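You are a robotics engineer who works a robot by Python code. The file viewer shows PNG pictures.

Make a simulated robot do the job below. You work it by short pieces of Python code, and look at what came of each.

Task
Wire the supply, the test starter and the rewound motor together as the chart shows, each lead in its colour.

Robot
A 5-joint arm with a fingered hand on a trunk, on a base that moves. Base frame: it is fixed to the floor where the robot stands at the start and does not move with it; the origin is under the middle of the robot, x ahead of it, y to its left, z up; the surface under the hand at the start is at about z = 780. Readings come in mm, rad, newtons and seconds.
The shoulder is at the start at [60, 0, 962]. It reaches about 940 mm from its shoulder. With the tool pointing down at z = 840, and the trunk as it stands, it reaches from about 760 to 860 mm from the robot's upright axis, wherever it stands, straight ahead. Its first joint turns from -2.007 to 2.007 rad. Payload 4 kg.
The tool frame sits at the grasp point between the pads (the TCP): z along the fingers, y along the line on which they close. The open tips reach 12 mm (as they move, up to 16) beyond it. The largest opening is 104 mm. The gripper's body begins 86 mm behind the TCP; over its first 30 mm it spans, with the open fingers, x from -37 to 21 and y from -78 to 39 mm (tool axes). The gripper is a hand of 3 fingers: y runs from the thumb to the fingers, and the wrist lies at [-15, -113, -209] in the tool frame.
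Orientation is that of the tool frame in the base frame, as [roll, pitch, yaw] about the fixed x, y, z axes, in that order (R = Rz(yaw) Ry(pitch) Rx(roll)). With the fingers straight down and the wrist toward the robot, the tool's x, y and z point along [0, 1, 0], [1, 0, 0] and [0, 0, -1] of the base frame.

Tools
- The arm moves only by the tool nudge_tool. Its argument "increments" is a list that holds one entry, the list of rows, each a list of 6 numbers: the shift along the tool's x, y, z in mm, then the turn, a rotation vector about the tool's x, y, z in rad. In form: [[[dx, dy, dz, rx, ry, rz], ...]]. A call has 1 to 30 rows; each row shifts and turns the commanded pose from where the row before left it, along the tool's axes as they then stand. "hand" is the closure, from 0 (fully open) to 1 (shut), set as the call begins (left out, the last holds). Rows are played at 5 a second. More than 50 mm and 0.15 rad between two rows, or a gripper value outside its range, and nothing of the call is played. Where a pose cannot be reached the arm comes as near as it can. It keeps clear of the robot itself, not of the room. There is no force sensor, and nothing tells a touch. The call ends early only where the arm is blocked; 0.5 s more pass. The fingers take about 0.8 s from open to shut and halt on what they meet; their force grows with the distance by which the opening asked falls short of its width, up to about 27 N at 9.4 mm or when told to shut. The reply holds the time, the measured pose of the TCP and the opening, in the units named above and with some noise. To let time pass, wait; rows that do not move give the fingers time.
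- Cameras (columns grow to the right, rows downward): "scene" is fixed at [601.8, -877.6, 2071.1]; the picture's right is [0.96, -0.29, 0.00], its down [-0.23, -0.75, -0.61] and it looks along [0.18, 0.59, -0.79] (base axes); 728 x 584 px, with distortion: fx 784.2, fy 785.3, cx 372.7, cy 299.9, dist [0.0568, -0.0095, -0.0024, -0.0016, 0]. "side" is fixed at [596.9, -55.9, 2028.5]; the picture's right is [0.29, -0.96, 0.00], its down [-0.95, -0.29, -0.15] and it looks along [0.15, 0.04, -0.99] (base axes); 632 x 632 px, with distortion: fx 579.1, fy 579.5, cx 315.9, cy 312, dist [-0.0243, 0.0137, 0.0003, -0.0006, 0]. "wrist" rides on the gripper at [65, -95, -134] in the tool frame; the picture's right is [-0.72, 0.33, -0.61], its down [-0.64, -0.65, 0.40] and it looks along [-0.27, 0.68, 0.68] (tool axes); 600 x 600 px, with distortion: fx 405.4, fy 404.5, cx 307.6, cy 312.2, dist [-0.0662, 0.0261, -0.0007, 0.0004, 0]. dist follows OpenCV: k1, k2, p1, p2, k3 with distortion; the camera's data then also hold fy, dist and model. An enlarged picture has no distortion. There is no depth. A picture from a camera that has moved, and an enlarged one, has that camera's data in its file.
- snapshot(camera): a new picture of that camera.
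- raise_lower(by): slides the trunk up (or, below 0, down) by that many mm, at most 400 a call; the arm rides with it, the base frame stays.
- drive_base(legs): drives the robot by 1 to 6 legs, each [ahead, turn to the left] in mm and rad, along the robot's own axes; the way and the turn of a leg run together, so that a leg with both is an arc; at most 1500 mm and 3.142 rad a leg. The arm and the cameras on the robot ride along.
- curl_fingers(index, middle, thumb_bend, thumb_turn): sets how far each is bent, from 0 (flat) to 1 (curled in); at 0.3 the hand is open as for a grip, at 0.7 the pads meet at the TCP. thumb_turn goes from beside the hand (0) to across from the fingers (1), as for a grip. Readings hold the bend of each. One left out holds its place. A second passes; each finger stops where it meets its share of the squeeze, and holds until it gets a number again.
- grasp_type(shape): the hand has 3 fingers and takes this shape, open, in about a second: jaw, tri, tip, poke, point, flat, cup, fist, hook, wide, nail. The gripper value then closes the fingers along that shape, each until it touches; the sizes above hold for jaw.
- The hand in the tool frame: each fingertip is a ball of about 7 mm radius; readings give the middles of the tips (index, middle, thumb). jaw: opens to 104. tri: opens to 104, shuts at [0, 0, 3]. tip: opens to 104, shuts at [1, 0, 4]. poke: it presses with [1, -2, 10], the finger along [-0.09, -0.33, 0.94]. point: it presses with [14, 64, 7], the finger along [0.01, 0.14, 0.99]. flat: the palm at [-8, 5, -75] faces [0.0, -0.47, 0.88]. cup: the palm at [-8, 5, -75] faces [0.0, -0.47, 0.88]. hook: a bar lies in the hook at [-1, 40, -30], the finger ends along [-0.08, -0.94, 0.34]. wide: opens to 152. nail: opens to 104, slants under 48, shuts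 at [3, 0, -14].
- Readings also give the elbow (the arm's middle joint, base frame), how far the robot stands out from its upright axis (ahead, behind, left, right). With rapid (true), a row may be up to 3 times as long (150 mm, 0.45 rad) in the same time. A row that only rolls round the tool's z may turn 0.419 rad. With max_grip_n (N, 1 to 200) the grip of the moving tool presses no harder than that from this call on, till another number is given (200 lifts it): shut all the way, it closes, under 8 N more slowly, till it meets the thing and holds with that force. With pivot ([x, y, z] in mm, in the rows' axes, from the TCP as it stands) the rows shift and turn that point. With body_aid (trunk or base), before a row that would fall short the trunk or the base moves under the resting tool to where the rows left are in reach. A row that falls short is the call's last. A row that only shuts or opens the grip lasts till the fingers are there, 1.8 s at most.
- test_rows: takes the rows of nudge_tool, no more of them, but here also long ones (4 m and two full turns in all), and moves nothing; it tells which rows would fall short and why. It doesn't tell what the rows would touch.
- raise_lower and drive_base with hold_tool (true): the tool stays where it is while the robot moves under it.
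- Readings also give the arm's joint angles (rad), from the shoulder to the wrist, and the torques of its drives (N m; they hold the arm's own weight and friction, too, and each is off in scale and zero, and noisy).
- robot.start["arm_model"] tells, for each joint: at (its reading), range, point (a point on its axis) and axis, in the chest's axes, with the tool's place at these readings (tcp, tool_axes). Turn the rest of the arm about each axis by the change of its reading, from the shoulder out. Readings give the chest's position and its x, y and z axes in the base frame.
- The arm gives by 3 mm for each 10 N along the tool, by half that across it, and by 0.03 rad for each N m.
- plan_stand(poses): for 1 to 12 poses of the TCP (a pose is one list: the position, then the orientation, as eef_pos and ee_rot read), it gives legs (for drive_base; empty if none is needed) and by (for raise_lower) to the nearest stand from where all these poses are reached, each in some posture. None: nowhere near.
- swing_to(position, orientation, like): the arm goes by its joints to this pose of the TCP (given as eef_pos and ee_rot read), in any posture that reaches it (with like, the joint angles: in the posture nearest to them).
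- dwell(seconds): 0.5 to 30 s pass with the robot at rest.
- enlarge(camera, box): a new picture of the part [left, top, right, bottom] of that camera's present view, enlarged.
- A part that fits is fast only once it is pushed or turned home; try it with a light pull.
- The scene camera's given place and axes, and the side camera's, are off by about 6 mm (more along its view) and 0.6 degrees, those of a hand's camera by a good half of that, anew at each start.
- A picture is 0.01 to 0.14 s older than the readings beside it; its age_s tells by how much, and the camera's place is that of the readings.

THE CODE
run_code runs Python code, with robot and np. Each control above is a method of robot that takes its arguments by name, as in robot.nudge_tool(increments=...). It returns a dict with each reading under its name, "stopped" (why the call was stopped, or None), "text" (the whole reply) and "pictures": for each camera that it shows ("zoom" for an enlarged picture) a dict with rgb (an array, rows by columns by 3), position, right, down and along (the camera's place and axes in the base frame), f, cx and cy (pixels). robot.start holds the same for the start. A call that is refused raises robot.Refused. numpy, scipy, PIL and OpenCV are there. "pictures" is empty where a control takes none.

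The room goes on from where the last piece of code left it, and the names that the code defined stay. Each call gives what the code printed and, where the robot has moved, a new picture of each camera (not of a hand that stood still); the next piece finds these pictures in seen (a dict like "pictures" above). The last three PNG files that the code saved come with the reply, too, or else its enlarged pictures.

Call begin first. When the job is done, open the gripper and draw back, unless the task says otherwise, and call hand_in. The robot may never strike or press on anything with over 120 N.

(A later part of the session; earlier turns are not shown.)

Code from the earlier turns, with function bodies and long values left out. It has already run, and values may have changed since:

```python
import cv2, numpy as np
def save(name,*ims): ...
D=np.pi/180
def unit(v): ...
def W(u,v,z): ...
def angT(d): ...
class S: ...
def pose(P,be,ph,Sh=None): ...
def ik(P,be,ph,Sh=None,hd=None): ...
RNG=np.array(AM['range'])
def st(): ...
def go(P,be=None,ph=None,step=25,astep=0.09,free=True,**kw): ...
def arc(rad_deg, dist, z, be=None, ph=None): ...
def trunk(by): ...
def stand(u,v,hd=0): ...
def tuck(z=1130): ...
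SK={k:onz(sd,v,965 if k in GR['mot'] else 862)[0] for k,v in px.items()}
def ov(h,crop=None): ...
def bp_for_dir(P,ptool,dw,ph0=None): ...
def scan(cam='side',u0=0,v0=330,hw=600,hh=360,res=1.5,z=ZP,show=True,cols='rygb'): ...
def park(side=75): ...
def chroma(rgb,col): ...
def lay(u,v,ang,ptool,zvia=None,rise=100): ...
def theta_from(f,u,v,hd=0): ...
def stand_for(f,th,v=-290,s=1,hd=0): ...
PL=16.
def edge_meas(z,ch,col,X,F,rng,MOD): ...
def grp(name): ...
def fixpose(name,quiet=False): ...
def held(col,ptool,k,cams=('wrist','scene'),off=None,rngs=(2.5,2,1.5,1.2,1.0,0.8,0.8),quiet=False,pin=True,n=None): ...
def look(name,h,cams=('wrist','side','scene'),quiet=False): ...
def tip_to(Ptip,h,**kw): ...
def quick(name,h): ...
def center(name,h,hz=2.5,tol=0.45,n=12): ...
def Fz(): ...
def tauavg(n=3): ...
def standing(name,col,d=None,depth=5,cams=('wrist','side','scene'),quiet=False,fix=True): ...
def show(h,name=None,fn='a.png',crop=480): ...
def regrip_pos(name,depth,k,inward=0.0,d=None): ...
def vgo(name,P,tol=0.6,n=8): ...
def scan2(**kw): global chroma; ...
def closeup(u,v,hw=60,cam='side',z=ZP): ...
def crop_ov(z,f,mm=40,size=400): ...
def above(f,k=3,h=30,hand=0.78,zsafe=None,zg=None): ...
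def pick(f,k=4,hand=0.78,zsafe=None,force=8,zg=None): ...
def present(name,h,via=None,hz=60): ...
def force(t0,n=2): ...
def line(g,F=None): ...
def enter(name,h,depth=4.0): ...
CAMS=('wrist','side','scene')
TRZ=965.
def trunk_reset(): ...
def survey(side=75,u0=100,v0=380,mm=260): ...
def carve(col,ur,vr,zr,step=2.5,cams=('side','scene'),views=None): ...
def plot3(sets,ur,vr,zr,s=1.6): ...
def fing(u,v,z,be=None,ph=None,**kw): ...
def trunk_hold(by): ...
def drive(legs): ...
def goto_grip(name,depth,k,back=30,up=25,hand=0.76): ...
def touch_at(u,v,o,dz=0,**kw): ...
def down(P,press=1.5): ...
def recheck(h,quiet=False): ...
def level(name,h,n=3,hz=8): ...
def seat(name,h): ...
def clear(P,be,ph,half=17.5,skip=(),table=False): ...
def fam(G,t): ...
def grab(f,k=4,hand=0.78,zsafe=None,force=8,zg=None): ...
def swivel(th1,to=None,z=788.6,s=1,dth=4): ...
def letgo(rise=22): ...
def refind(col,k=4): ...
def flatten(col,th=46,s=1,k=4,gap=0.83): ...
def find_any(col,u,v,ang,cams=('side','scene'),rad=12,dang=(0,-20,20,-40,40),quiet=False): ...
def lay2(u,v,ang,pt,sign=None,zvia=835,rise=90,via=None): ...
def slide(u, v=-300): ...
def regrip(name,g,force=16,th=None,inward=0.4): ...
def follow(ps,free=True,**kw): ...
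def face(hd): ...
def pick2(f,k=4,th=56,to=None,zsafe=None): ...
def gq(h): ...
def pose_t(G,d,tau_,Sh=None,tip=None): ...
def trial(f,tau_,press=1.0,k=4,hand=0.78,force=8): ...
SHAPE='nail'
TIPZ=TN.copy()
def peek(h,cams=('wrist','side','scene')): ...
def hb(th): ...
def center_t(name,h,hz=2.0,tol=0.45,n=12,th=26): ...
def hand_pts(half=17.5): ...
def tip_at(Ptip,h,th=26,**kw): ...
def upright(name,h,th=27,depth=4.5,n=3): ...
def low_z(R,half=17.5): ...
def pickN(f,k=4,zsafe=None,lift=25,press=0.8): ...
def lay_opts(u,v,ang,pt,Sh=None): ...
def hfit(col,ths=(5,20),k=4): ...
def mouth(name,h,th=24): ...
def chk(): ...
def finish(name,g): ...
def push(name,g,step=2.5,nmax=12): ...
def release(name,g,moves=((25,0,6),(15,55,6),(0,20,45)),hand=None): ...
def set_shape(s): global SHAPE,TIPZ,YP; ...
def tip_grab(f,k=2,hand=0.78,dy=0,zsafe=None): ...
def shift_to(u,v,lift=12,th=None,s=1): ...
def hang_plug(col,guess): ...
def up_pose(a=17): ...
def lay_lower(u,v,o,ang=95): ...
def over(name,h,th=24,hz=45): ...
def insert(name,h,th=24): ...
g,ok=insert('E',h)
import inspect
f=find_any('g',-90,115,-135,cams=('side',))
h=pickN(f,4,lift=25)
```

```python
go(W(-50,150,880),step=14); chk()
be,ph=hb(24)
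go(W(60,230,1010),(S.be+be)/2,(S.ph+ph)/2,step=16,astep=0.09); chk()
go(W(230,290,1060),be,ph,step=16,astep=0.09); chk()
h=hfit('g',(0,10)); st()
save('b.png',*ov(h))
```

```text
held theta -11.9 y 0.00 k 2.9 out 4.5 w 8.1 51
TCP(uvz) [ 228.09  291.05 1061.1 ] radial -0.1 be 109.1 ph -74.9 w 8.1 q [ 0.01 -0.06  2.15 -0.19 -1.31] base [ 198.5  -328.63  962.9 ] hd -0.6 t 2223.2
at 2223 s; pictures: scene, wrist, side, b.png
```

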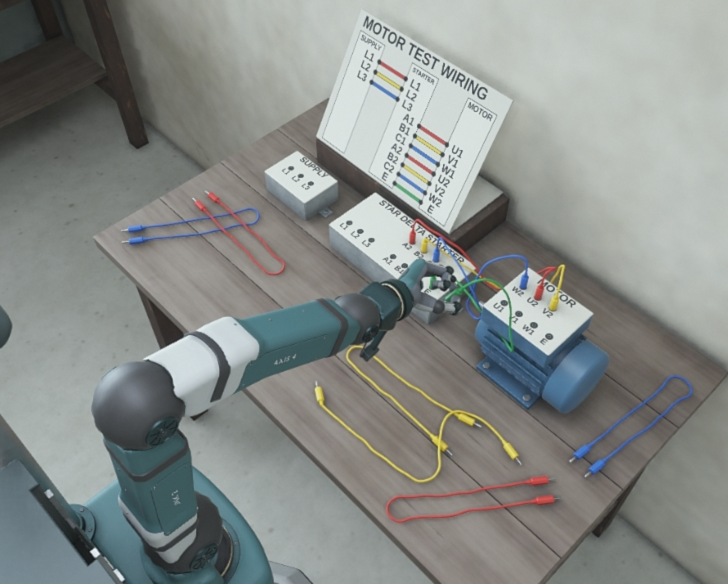

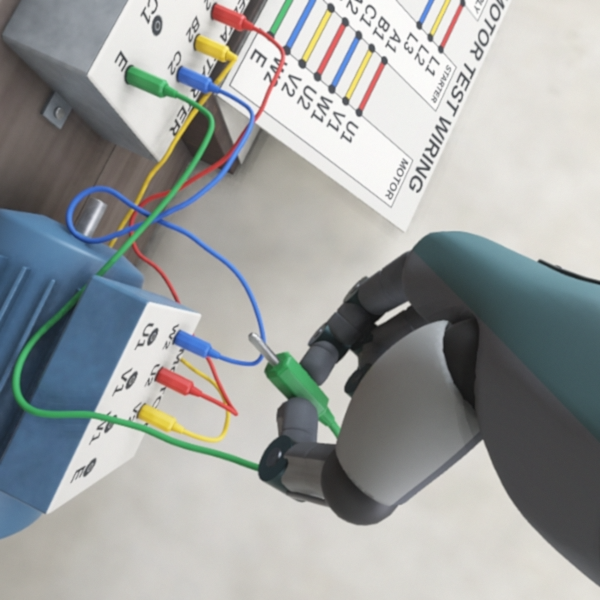

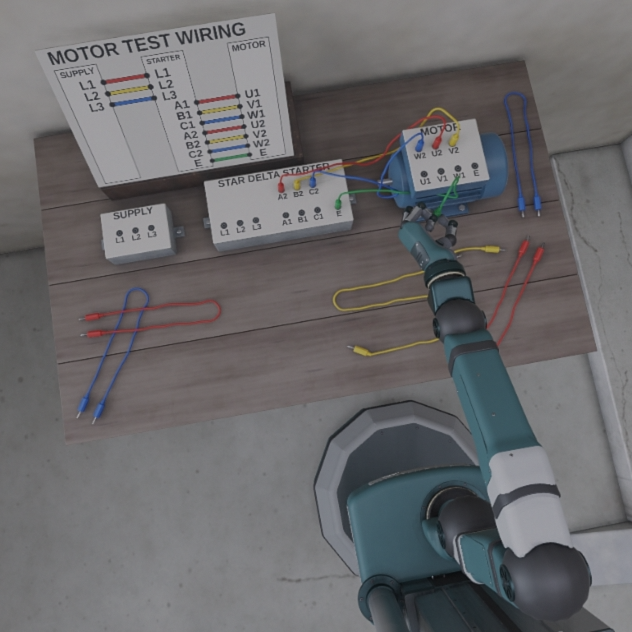

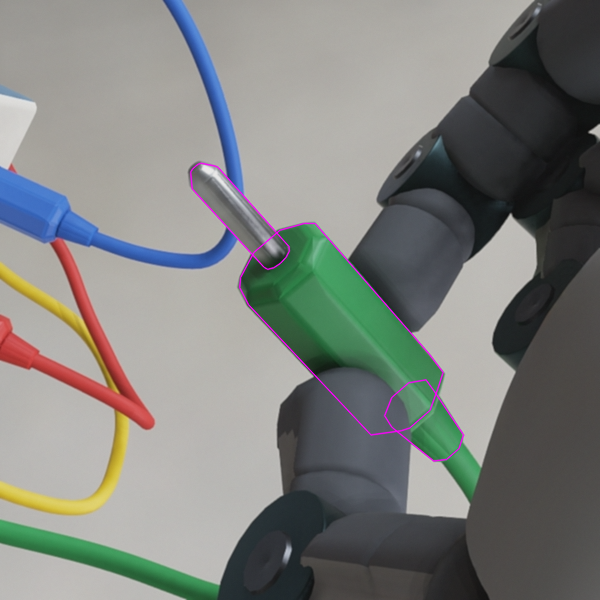

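```python
go(W(350,300,1040),step=14); chk()
go(W(360,320,1005),step=12); chk()
h=hfit('g',(-12,0)); st()
for th in (5,10,15,20,24):
    be,ph=hb(th); Pt=SK['mE']+[0,0,-2]; P=Pt-pose(Pt,be,ph)@h['tt']; print(th,clear(P,be,ph,13),ik(P,be,ph),'heading %.0f'%angT(pose(P,be,ph)[:,2]))
save('c.png',*ov(h))
```

```text
held theta -6.8 y -0.01 k 3.1 out 4.7 w 8.1 43
TCP(uvz) [ 359.91  319.67 1005.2 ] radial 12.6 be 109.1 ph -75.1 w 8.1 q [ 0.23  0.16  2.07 -0.33 -1.31] base [ 198.5  -328.63  962.9 ] hd -0.6 t 2226.7
5 [('V2', 14.2, 2), ('U2', 17.8, 4), ('tbox', 20.2, 9)] [ 0.2   0.46  0.    1.9   0.   -0.72 -1.52] heading 48
10 [('V2', 13.0, 2), ('U2', 17.0, 4), ('tbox', 22.7, 2)] [ 0.2   0.45  0.    1.86  0.   -0.6  -1.47] heading 48
15 [('V2', 10.9, 4), ('U2', 16.7, 4), ('tbox', 22.4, 2)] [ 0.21  0.44  0.    1.83  0.   -0.49 -1.41] heading 49
20 [('V2', 7.3, 4), ('U2', 17.0, 4), ('tbox', 21.8, 2)] [ 0.21  0.43  0.    1.78  0.   -0.37 -1.36] heading 50
24 [('V2', 4.5, 4), ('U2', 17.7, 4), ('tbox', 21.1, 2)] [ 0.21  0.43  0.    1.75  0.   -0.28 -1.31] heading 51
at 2227 s; pictures: scene, wrist, side, c.png
```

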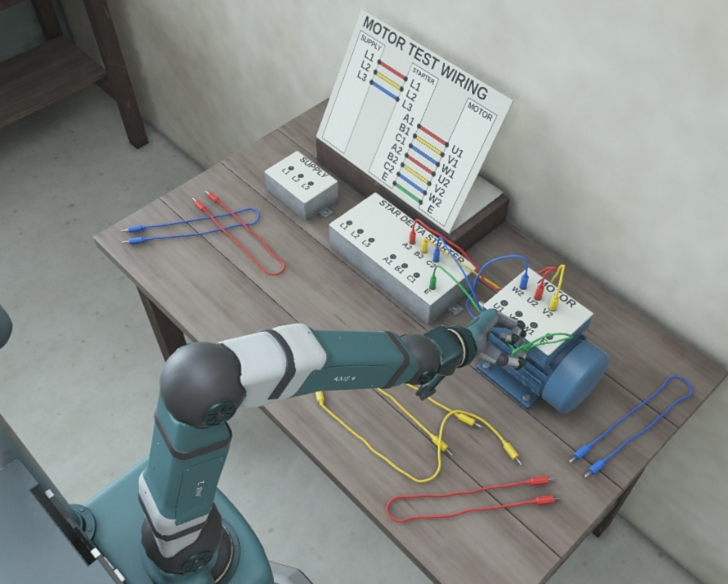

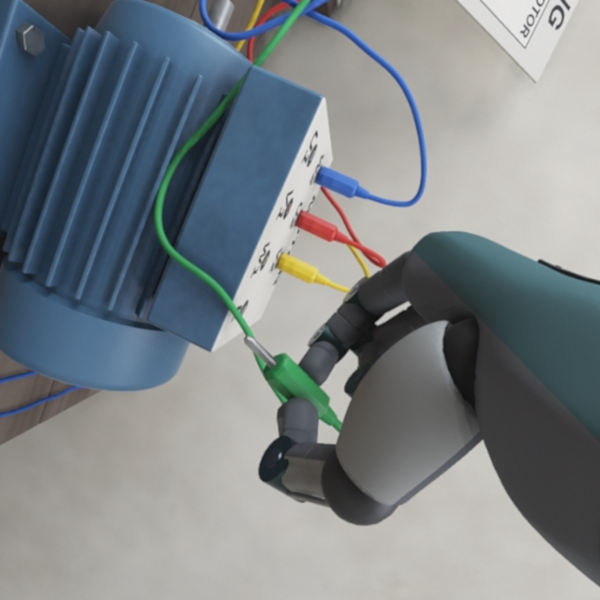

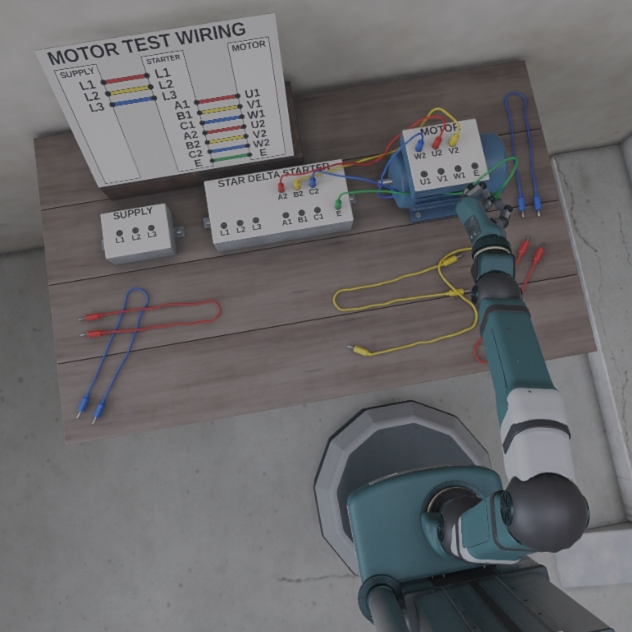

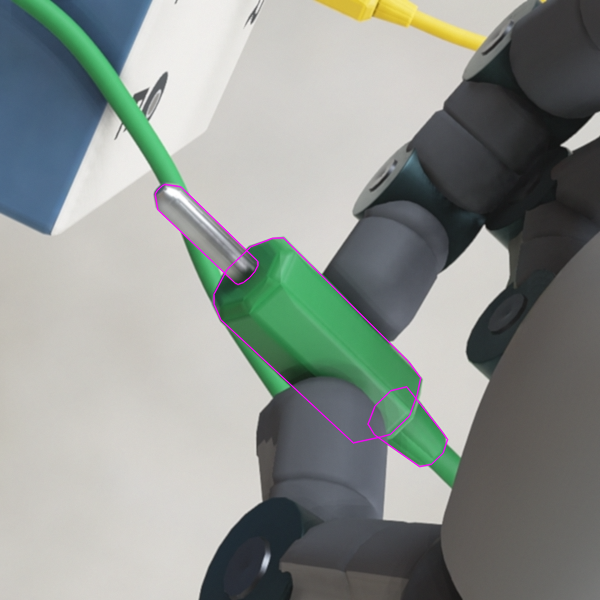

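```python
be,ph=hb(15)
go(W(425,300,985),be,ph,step=12); chk()
a=robot.snapshot(camera='wrist')['pictures']['wrist']
go(W(400,345,1000),step=12); chk()
h=hfit('g',(-7,0)); st()
save('b.png',a,*ov(h))
```

```text
held theta -7.8 y -0.00 k 2.9 out 4.7 w 8.0 45
TCP(uvz) [ 399.64  343.68 1001.1 ] radial 15.3 be 101.9 ph -80.9 w 8.0 q [ 0.28  0.28  2.02 -0.53 -1.41] base [ 198.59 -328.68  962.9 ] hd -0.6 t 2229.7
at 2230 s; pictures: scene, wrist, side, b.png
```

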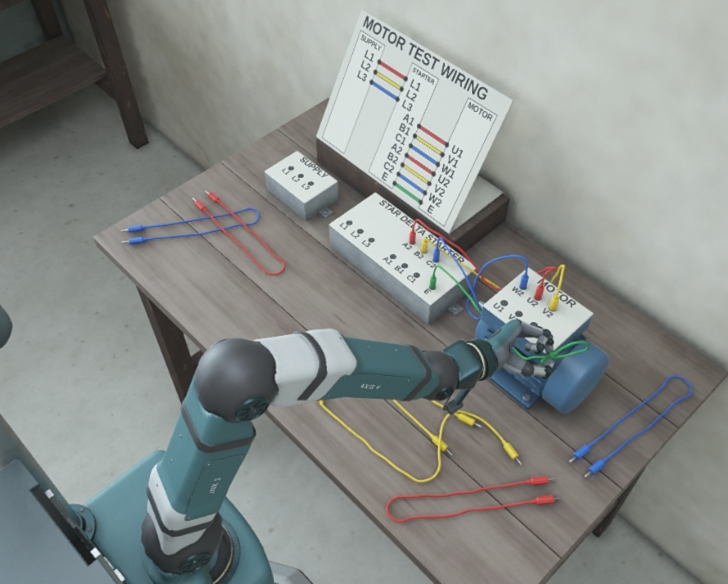

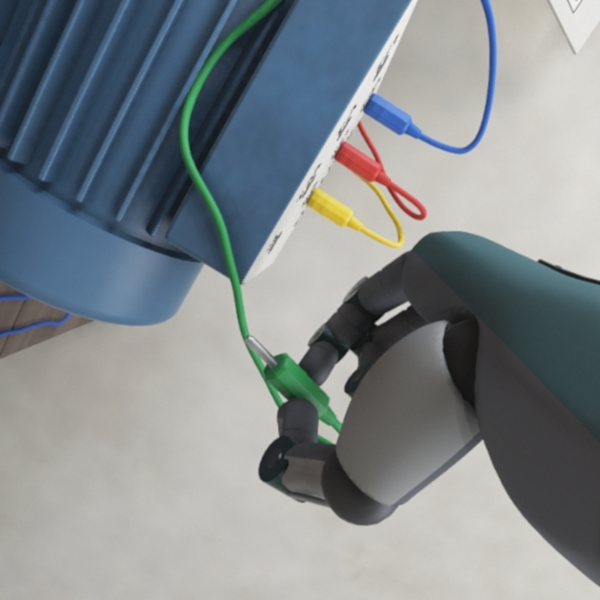

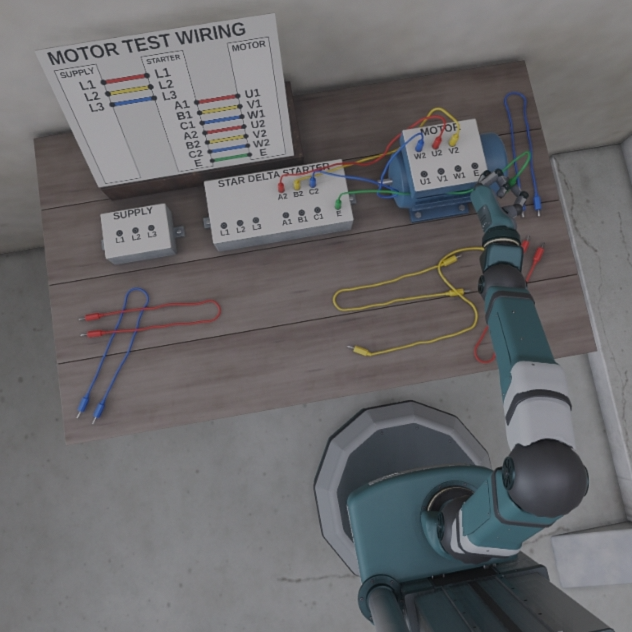

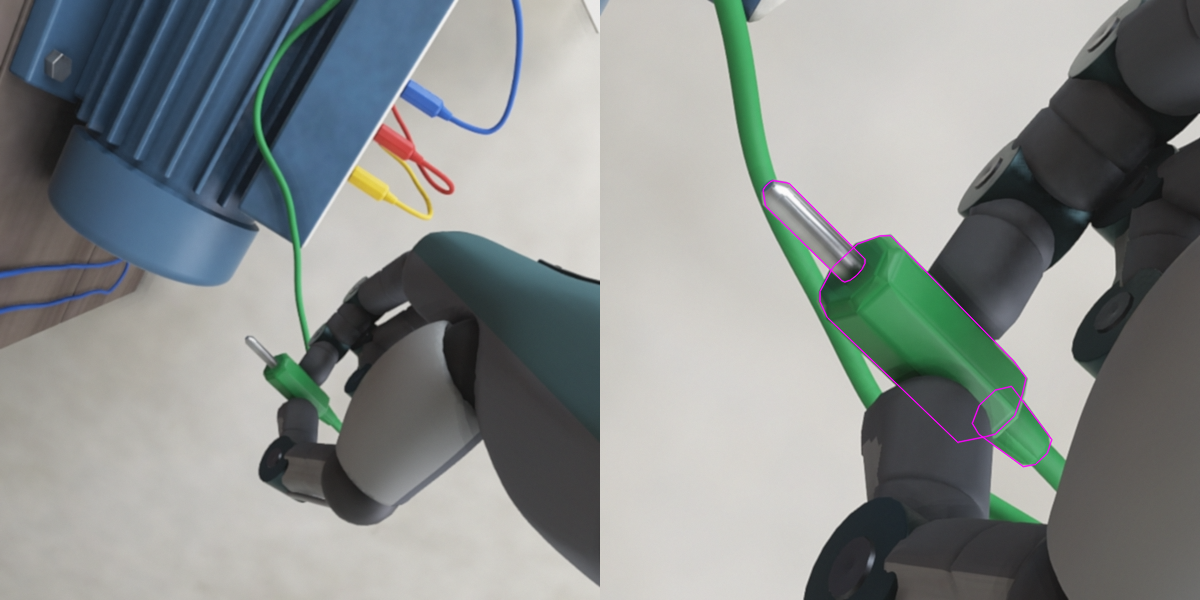

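```python
h=over('mE',h,th=14,hz=28)
```

```text
held theta -10.2 y 0.00 k 2.8 out 4.6 w 8.1 53
no sockets seen
held: theta -12.0 pt [ 0.98 -0.05 -0.21] k 5.9 off [-0.08 -5.06  0.91] tt [ 38.28  -7.04 -21.37] [65, 39, 52] 145 dil [-0.16 -0.1  -0.08]
mE tip-socket [-0.82 -6.38 11.55] tilt [-17.07 -18.75] w 8.1 P-Pc [ 0.19  0.75 -0.02]
heading 49 [('V2', 9.6, 4), ('U2', 17.2, 4), ('tbox', 21.7, 2)]
at 2233 s; pictures: scene, wrist, side, a.png
```

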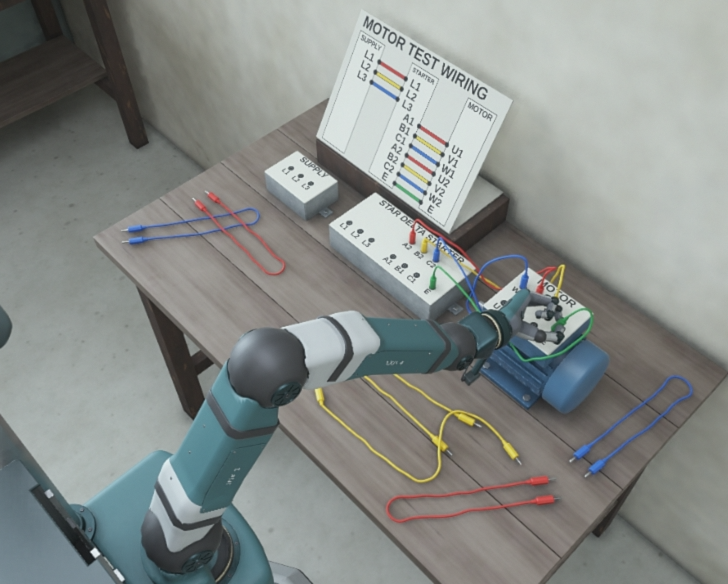

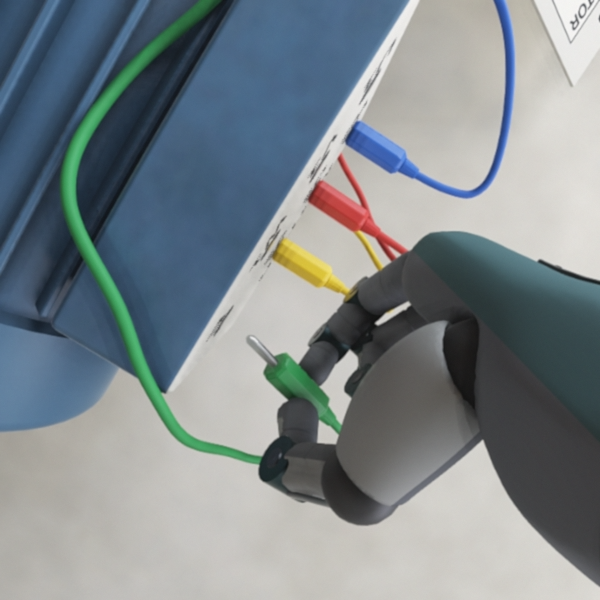

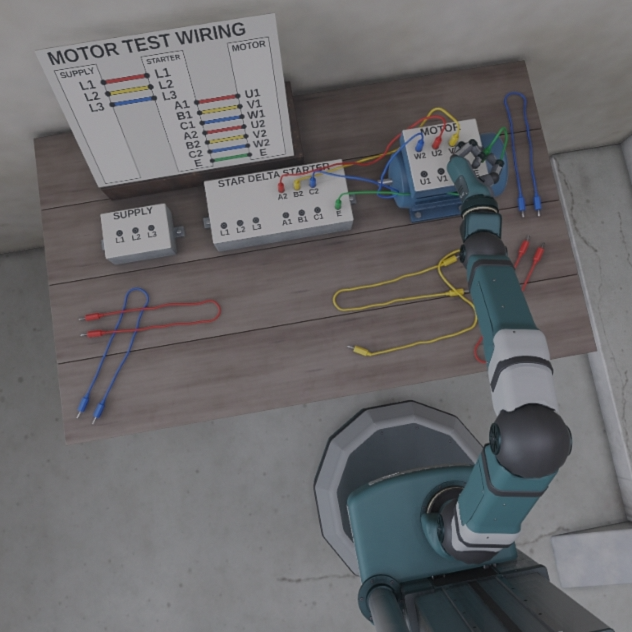

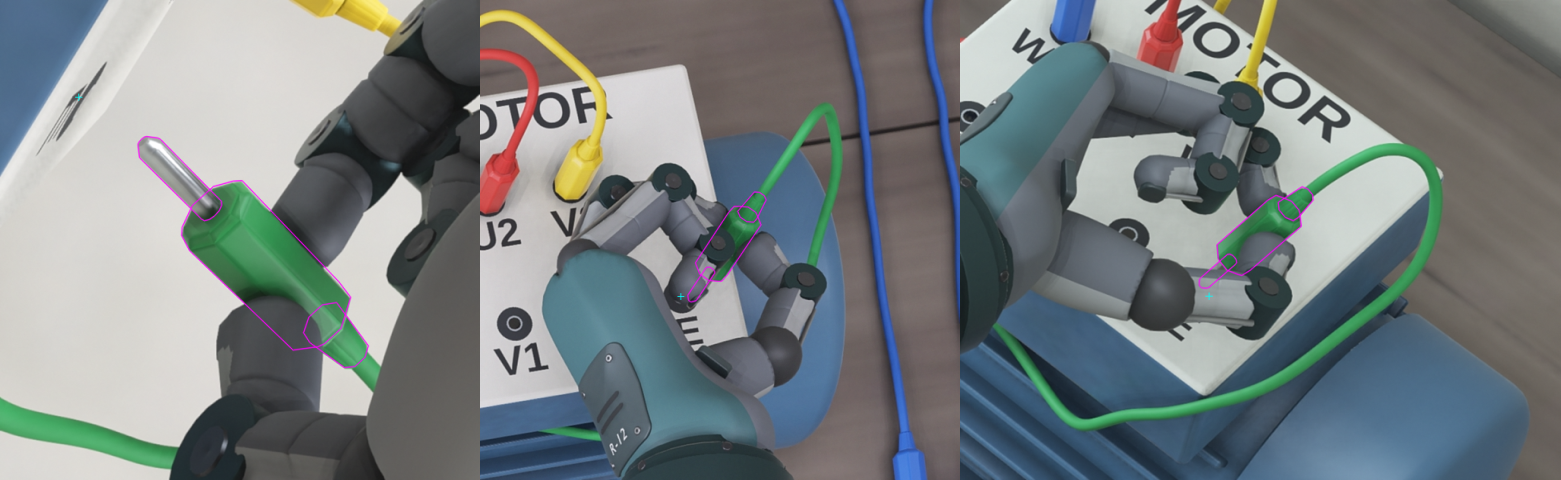

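```python
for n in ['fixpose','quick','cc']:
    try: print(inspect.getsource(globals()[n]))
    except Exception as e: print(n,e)
h=hfit('g',(-10,))
tip_at(SK['mE']+[0,0,14],h,22,step=8); h=look('mE',h,cams=CAMS); show(h,'mE',fn='b.png')
```

```text
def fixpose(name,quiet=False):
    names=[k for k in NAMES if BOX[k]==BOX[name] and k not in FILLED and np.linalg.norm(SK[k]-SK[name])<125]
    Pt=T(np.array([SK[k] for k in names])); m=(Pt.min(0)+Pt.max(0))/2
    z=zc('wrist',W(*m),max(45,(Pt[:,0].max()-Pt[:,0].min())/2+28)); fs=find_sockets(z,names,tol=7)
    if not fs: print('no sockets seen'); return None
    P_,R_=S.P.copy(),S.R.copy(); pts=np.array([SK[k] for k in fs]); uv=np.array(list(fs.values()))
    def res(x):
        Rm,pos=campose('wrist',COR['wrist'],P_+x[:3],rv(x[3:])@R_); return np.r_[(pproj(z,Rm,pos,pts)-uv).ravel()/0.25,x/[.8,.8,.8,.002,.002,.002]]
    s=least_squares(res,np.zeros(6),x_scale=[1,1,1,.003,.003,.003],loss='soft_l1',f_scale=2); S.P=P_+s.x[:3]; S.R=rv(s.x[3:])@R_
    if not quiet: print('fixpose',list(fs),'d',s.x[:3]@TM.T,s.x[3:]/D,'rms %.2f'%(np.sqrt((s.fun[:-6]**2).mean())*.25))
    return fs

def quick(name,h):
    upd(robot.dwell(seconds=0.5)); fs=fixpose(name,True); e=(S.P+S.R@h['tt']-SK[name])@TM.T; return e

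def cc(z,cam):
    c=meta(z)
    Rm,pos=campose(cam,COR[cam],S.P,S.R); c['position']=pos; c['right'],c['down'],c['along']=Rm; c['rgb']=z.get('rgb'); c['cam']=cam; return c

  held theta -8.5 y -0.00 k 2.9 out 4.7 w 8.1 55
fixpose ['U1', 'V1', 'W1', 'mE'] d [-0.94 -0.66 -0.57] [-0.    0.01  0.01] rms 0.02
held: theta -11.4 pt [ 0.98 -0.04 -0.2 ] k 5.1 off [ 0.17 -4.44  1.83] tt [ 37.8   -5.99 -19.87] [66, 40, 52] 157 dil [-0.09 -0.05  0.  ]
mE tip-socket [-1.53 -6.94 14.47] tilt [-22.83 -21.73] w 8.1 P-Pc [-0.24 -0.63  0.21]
at 2234 s; pictures: scene, wrist, side, b.png
```

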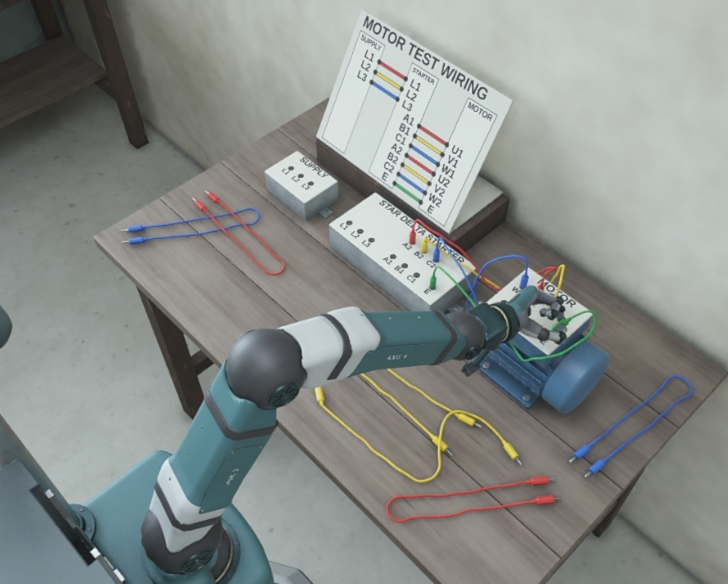

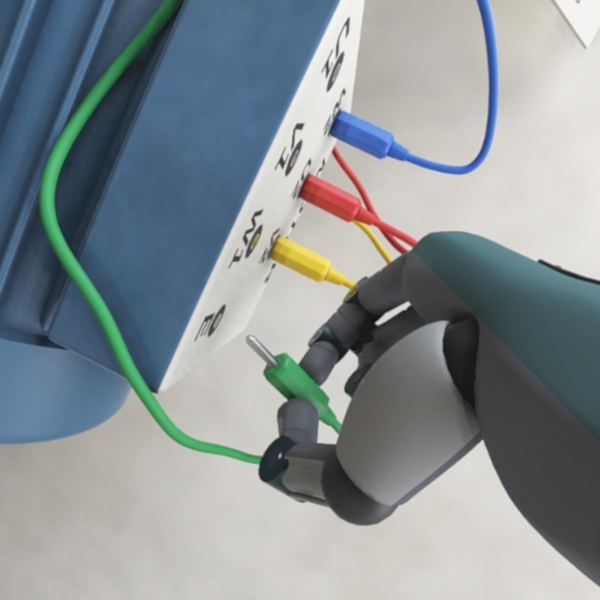

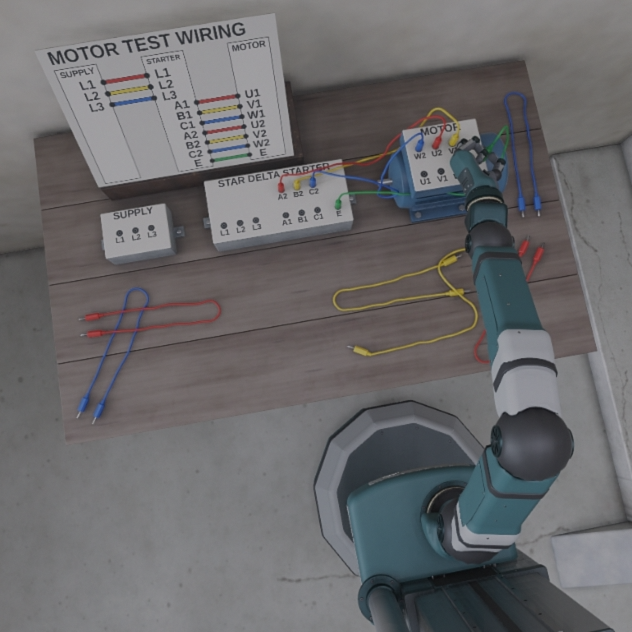

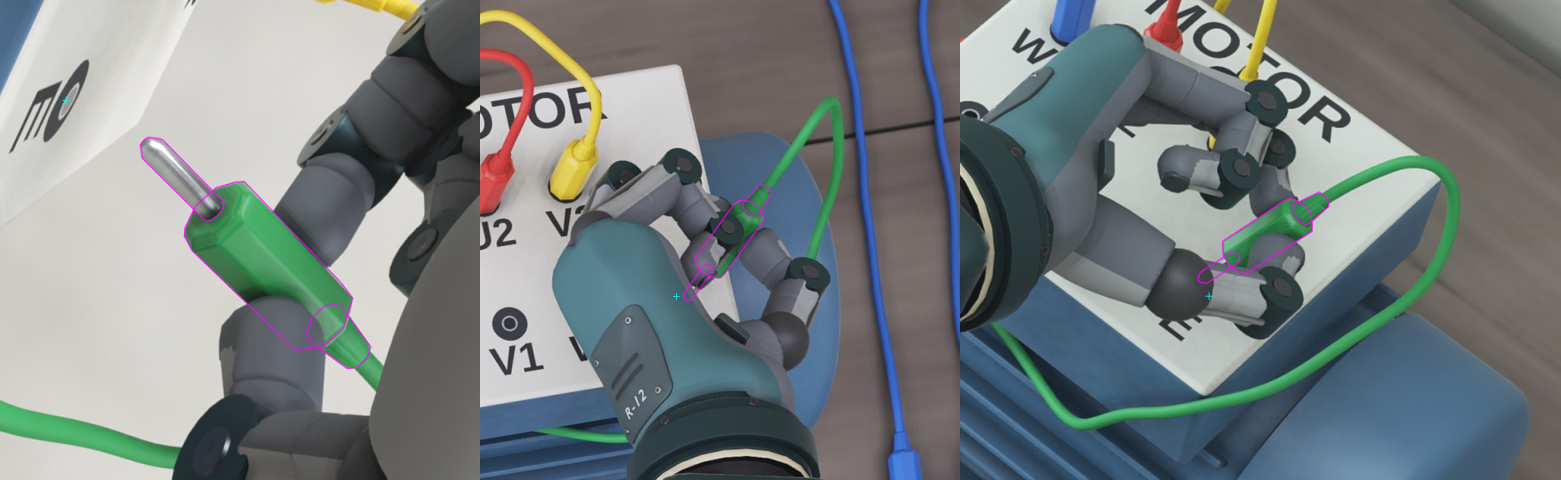

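```python
h=mouth('mE',h,th=20); show(h,'mE',fn='c.png')
```

```text
mE tip-socket [ 0.17 -1.56  4.74] tilt [-21.05 -20.93] w 8.1 P-Pc [ 0.08 -1.36 -0.25]
no sockets seen
  e [ 0.1  -0.05  4.72]
no sockets seen
mE tip-socket [-0.89 -0.43 -2.74] tilt [-21.73 -21.94] w 7.1 P-Pc [-0.65 -1.08 -0.08]
F [0.51 0.69 1.86]
at 2240 s; pictures: scene, wrist, side, c.png
```

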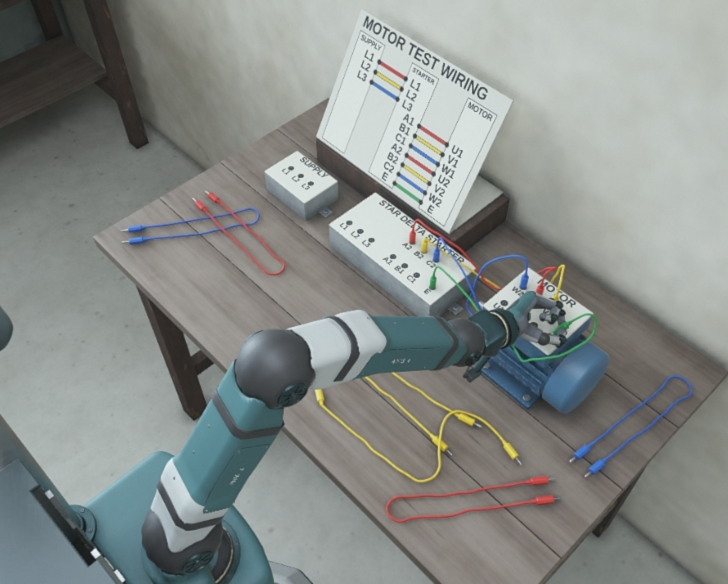

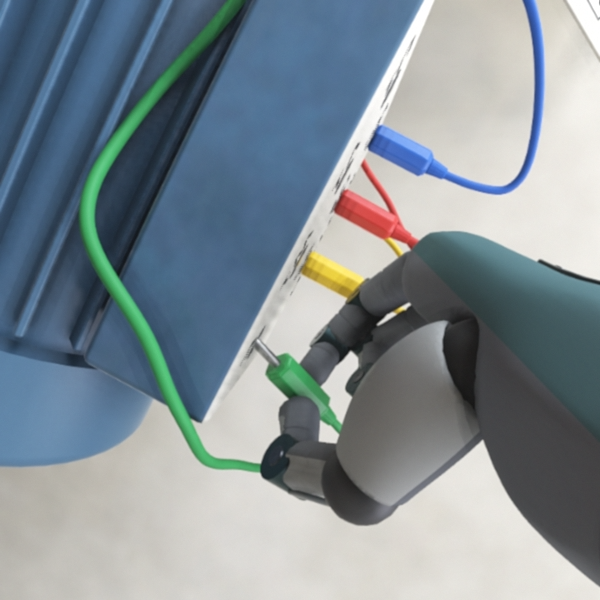

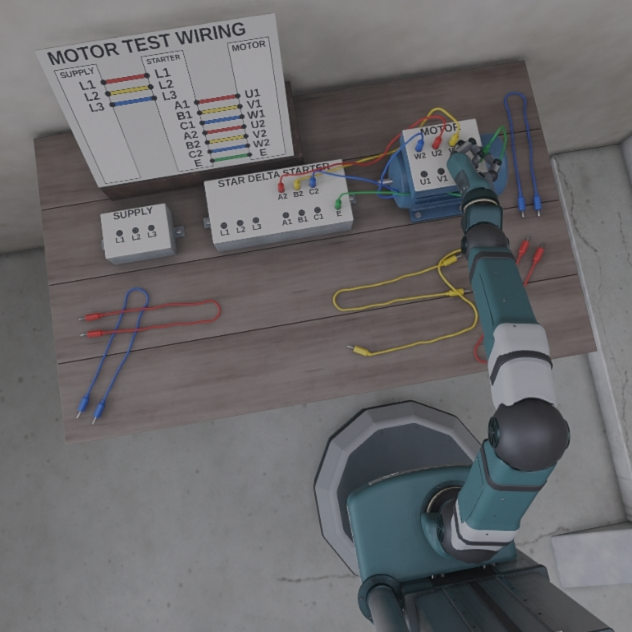

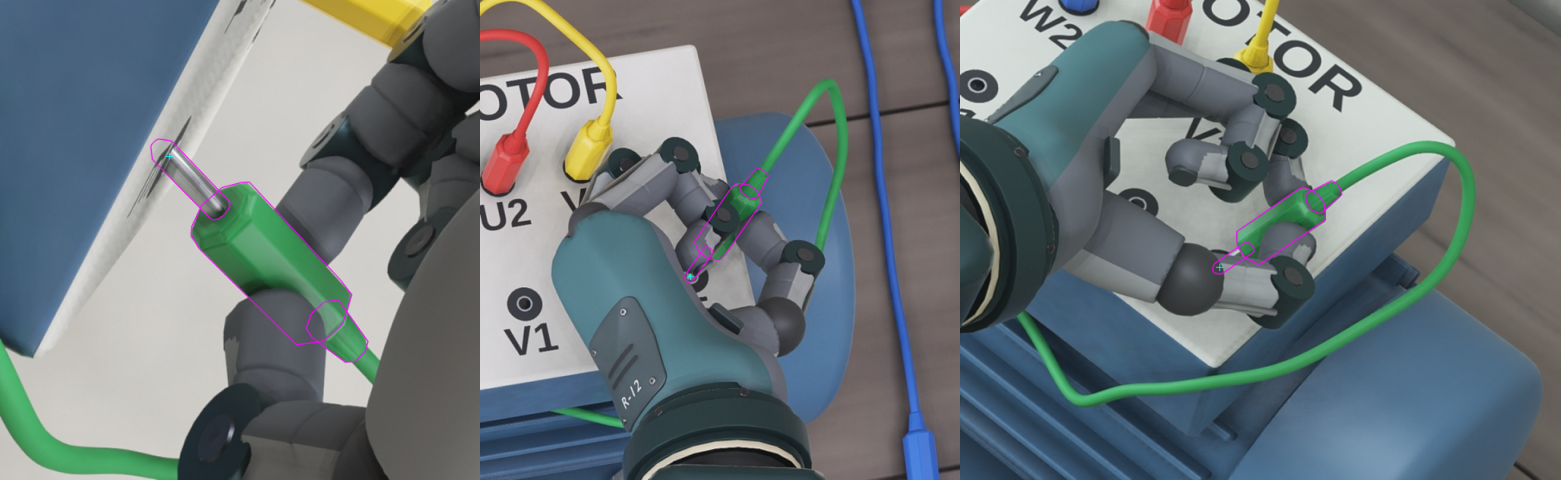

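```python
g=upright('mE',h,th=26,n=4); g,ok=finish('mE',g); print(ok); show(g,'mE',fn='b.png')
```

```text
no sockets seen
  depth 3.4 tilt [-17.9 -15.4] k 2.2 off [ 0.1 -3.6  2.8] [64, 32, 1] 92 w 7.6 F [-0.8 -0.3 -1.7] give -0.9
  depth 2.4 tilt [-13.1 -10.1] k 2.4 off [-0.  -5.   1.1] [55, 35, 45] 129 w 7.5 F [-1.  -0.9 -0.9] give 0.1
  depth 2.4 tilt [-6.4 -3. ] k 2.1 off [-0.2 -5.   1.2] [57, 29, 42] 127 w 7.5 F [-0.9 -1.  -1.1] give -0.1
  depth 0.4 tilt [-1.8  1.2] k 2.0 off [-0.2 -5.   1. ] [61, 23, 34] 117 w 7.5 F [-1.  -1.2  0. ] give 0.9
Traceback (most recent call last):
  File "code178", line 1, in <module>
    g=upright('mE',h,th=26,n=4); g,ok=finish('mE',g); print(ok); show(g,'mE',fn='b.png')
  File "code134", line 6, in upright
    if g['depth']<0.8: raise Exception('pin left the mouth')
                       ^^^^^^^^^^^^^^^^^^^^^^^^^^^^^^^^^^^^^
Exception: pin left the mouth
at 2250 s; pictures: scene, wrist, side, 3239_zoom.png, 3240_zoom.png, 3241_zoom.png
```

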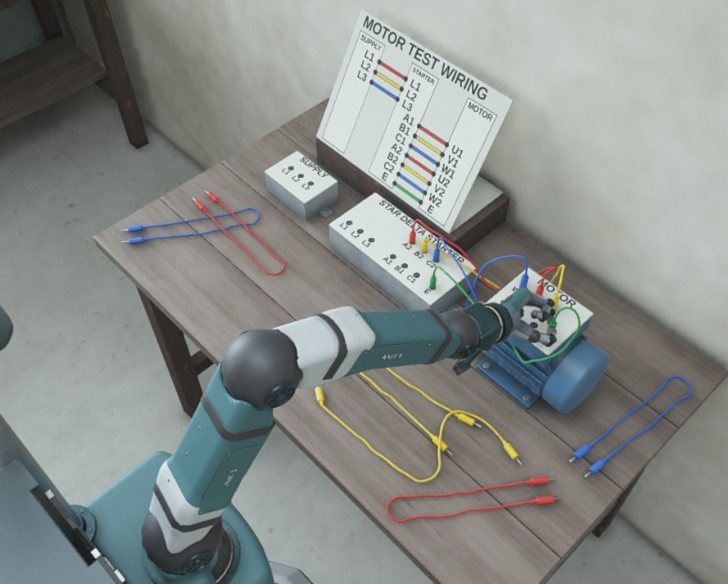

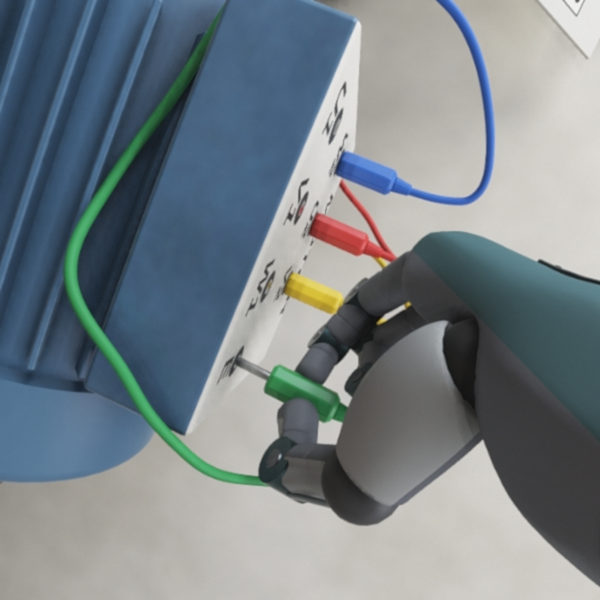

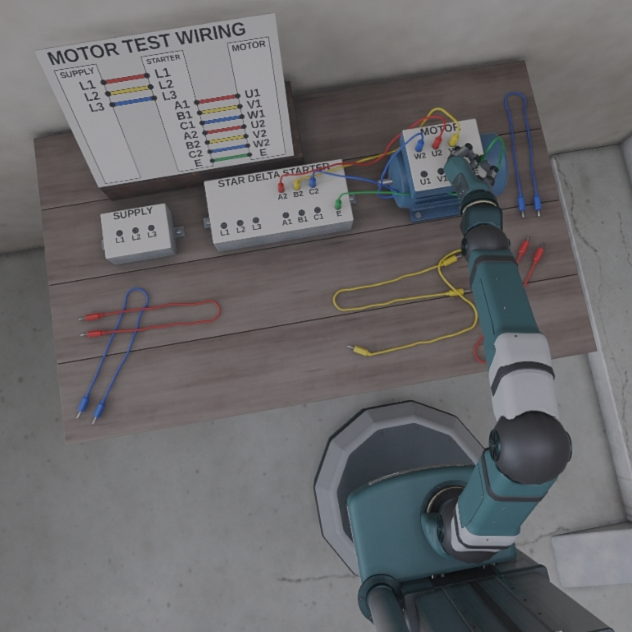

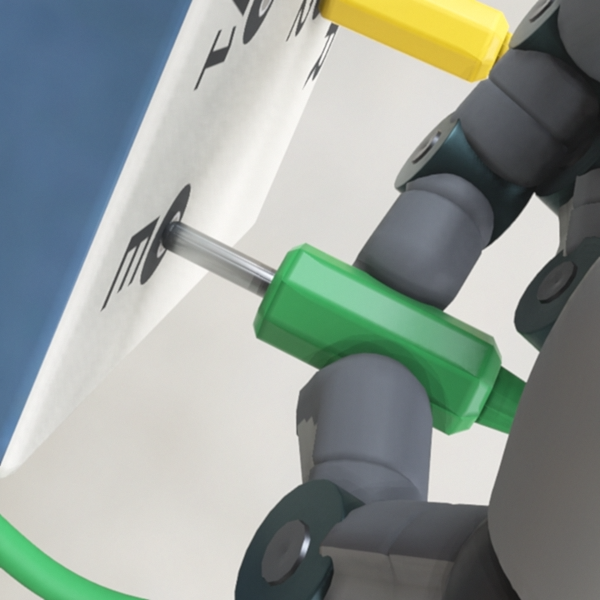

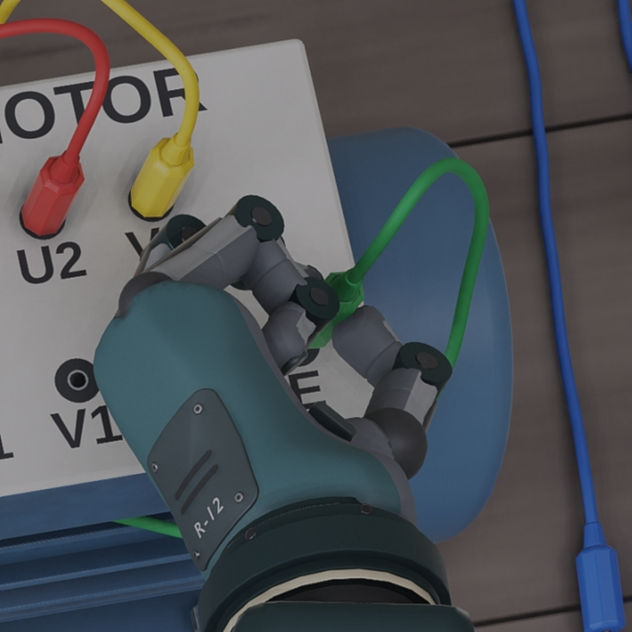

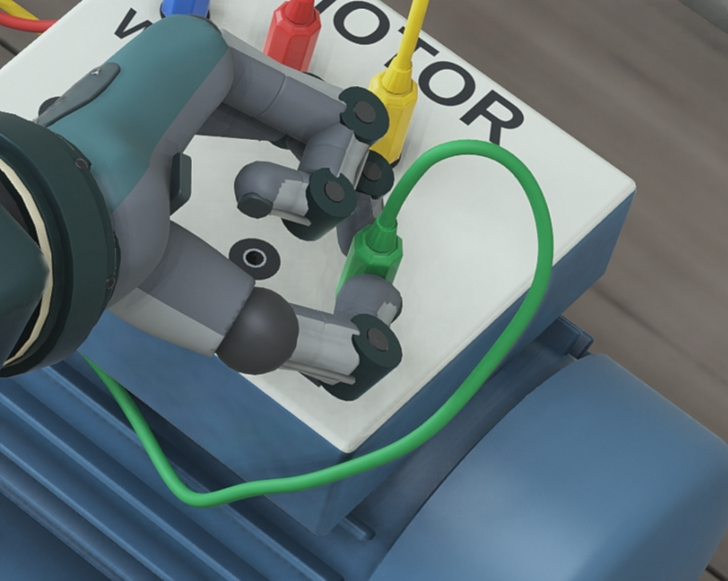

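```python
t0=tauavg(2); trunk(-3); g=standing('mE','g',depth=3,quiet=True,cams=CAMS); line(g,force(t0))
if g['depth']>2:
    g,ok=finish('mE',g); print(ok)
show(g,'mE',fn='b.png')
def upright(name,h,th=27,depth=4.5,n=3):
    b0,f0=S.be,S.ph; b1,f1=hb(th); t0=tauavg(2); g=h
    for i in range(1,n+1):
        gp=TIPZ+g['off']; L=15+g['k']+PL; R=pose(S.Pc,S.be,S.ph); G0=S.Pc+R@gp; G1=SK[name]+[0,0,L-depth]-(S.P-S.Pc)*0.5
        t=i/n; G=G0+(G1-G0)/(n-i+1); be,ph=b0+(b1-b0)*t,f0+(f1-f0)*t; P=G-pose(G,be,ph)@gp; P=G-pose(P,be,ph)@gp
        go(P,be,ph,free=False,step=3); F=force(t0); d=unit(SK[name]-G); g=standing(name,h['col'],d=d,depth=L-np.linalg.norm(SK[name]-G),quiet=True,cams=CAMS); line(g,F)
        if g['depth']<0.8: raise Exception('pin left the mouth')
    return g
```

```text
depth 3.6 tilt [1.  2.3] k 1.9 off [-0.1 -4.   0.5] [64, 21, 32] 117 w 5.3 F [ 0.1  0.4 -0.2] give 0.6
  depth 3.7 tilt [1.1 1.3] k 2.0 off [-0.4 -3.5  0.8] [61, 18, 32] 104 w 3.6 F None give 0.4
  depth 5.1 tilt [1.1 1. ] k 1.9 off [-0.4 -3.5  0.7] [59, 20, 33] 107 w 3.6 F [-0.1  1.2  1.7] give 1.4
  depth 8.2 tilt [ 1.  -0.1] k 1.8 off [-0.4 -3.6  0.6] [59, 21, 34] 109 w 3.6 F [-1.   1.7 -0.7] give 0.7
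  depth 9.0 tilt [1.2 0.3] k 1.7 off [-0.4 -3.4  0.8] [59, 20, 33] 106 w 3.6 F [-0.5  2.3  2.1] give 2.4
  depth 10.0 tilt [ 1.2 -0.3] k 1.4 off [-0.4 -3.5  0.7] [59, 21, 34] 108 w 3.6 F [-0.6  2.4  4.5] give 3.5
  depth 10.9 tilt [1.1 0.6] k 1.0 off [-0.4 -3.5  0.8] [59, 19, 35] 106 w 3.9 F [-0.5  3.1  6.1] give 4.7
  depth 11.5 tilt [ 1.3 -0.2] k 0.8 off [-0.5 -3.6  0.8] [57, 21, 35] 105 w 3.9 F [-0.5  2.4  8.7] give 6.4
no sockets seen
  depth 13.6 tilt [0.3 0.7] k 0.7 off [ 0.  -4.3 -0. ] [57, 2, 35] 88 w 3.9 F [-1.1  2.3  7.2] give 6.9
  depth 15.7 tilt [ 1.1 -0.2] k 0.7 off [-0.8 -3.2  1.5] [56, 19, 35] 97 w 3.8 F [ 1.   2.7 10.8] give 7.0
True
at 2272 s; pictures: scene, wrist, side, b.png
```

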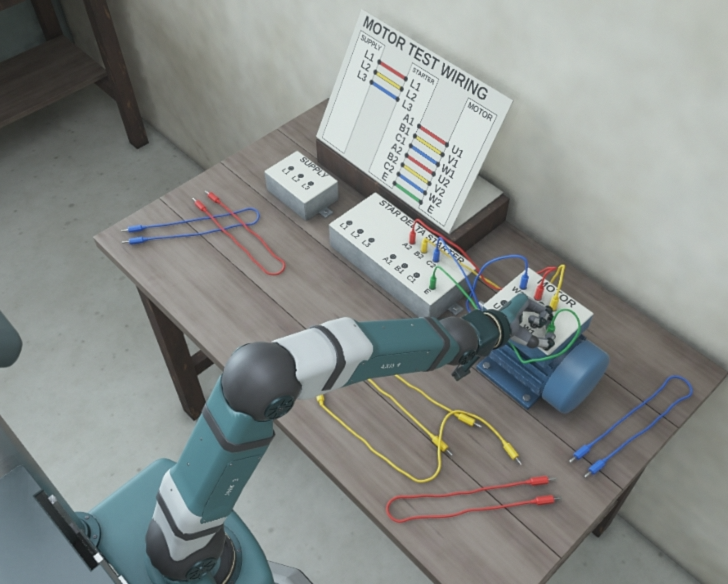

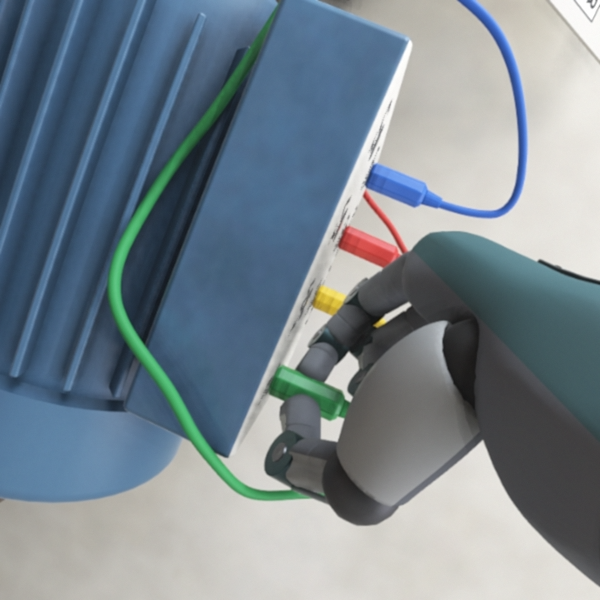

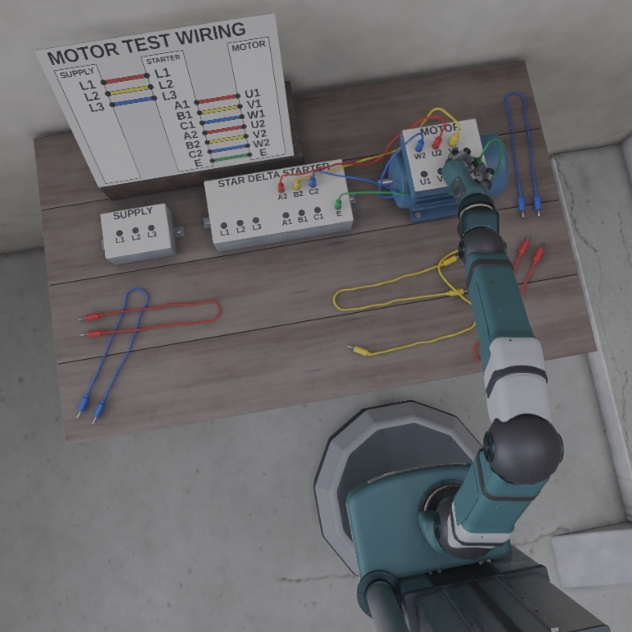

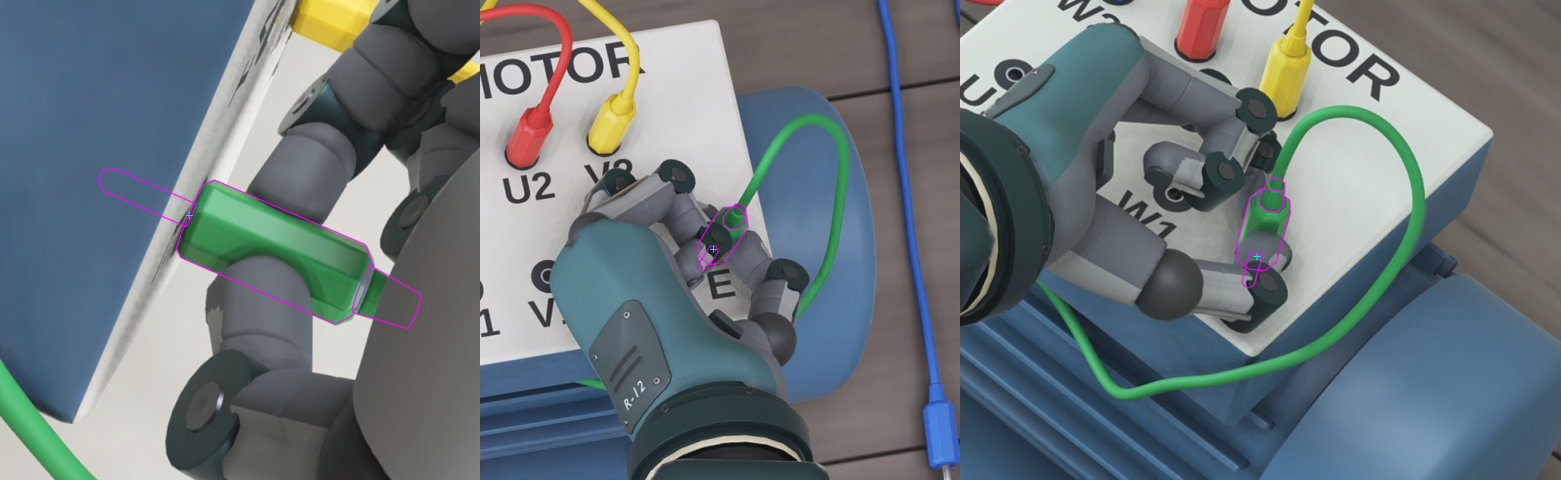

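```python
t=release('mE',g,moves=((25,0,6),(15,25,25),(0,20,40))); trunk_reset(); show(t,'mE',fn='c.png'); st()
```

```text
pull test: depth 15.7 give 0.1
mE final depth 15.8 [-0.83 -0.11] [86, 56, 62]
TCP(uvz) [ 325.06  334.73 1060.5 ] radial 9.2 be 110.5 ph -73.6 w 24.2 q [ 0.17  0.1   1.95 -0.13 -1.28] base [ 197.7  -328.45  964.2 ] hd -0.6 t 2282.1
at 2282 s; pictures: scene, wrist, side, c.png
```

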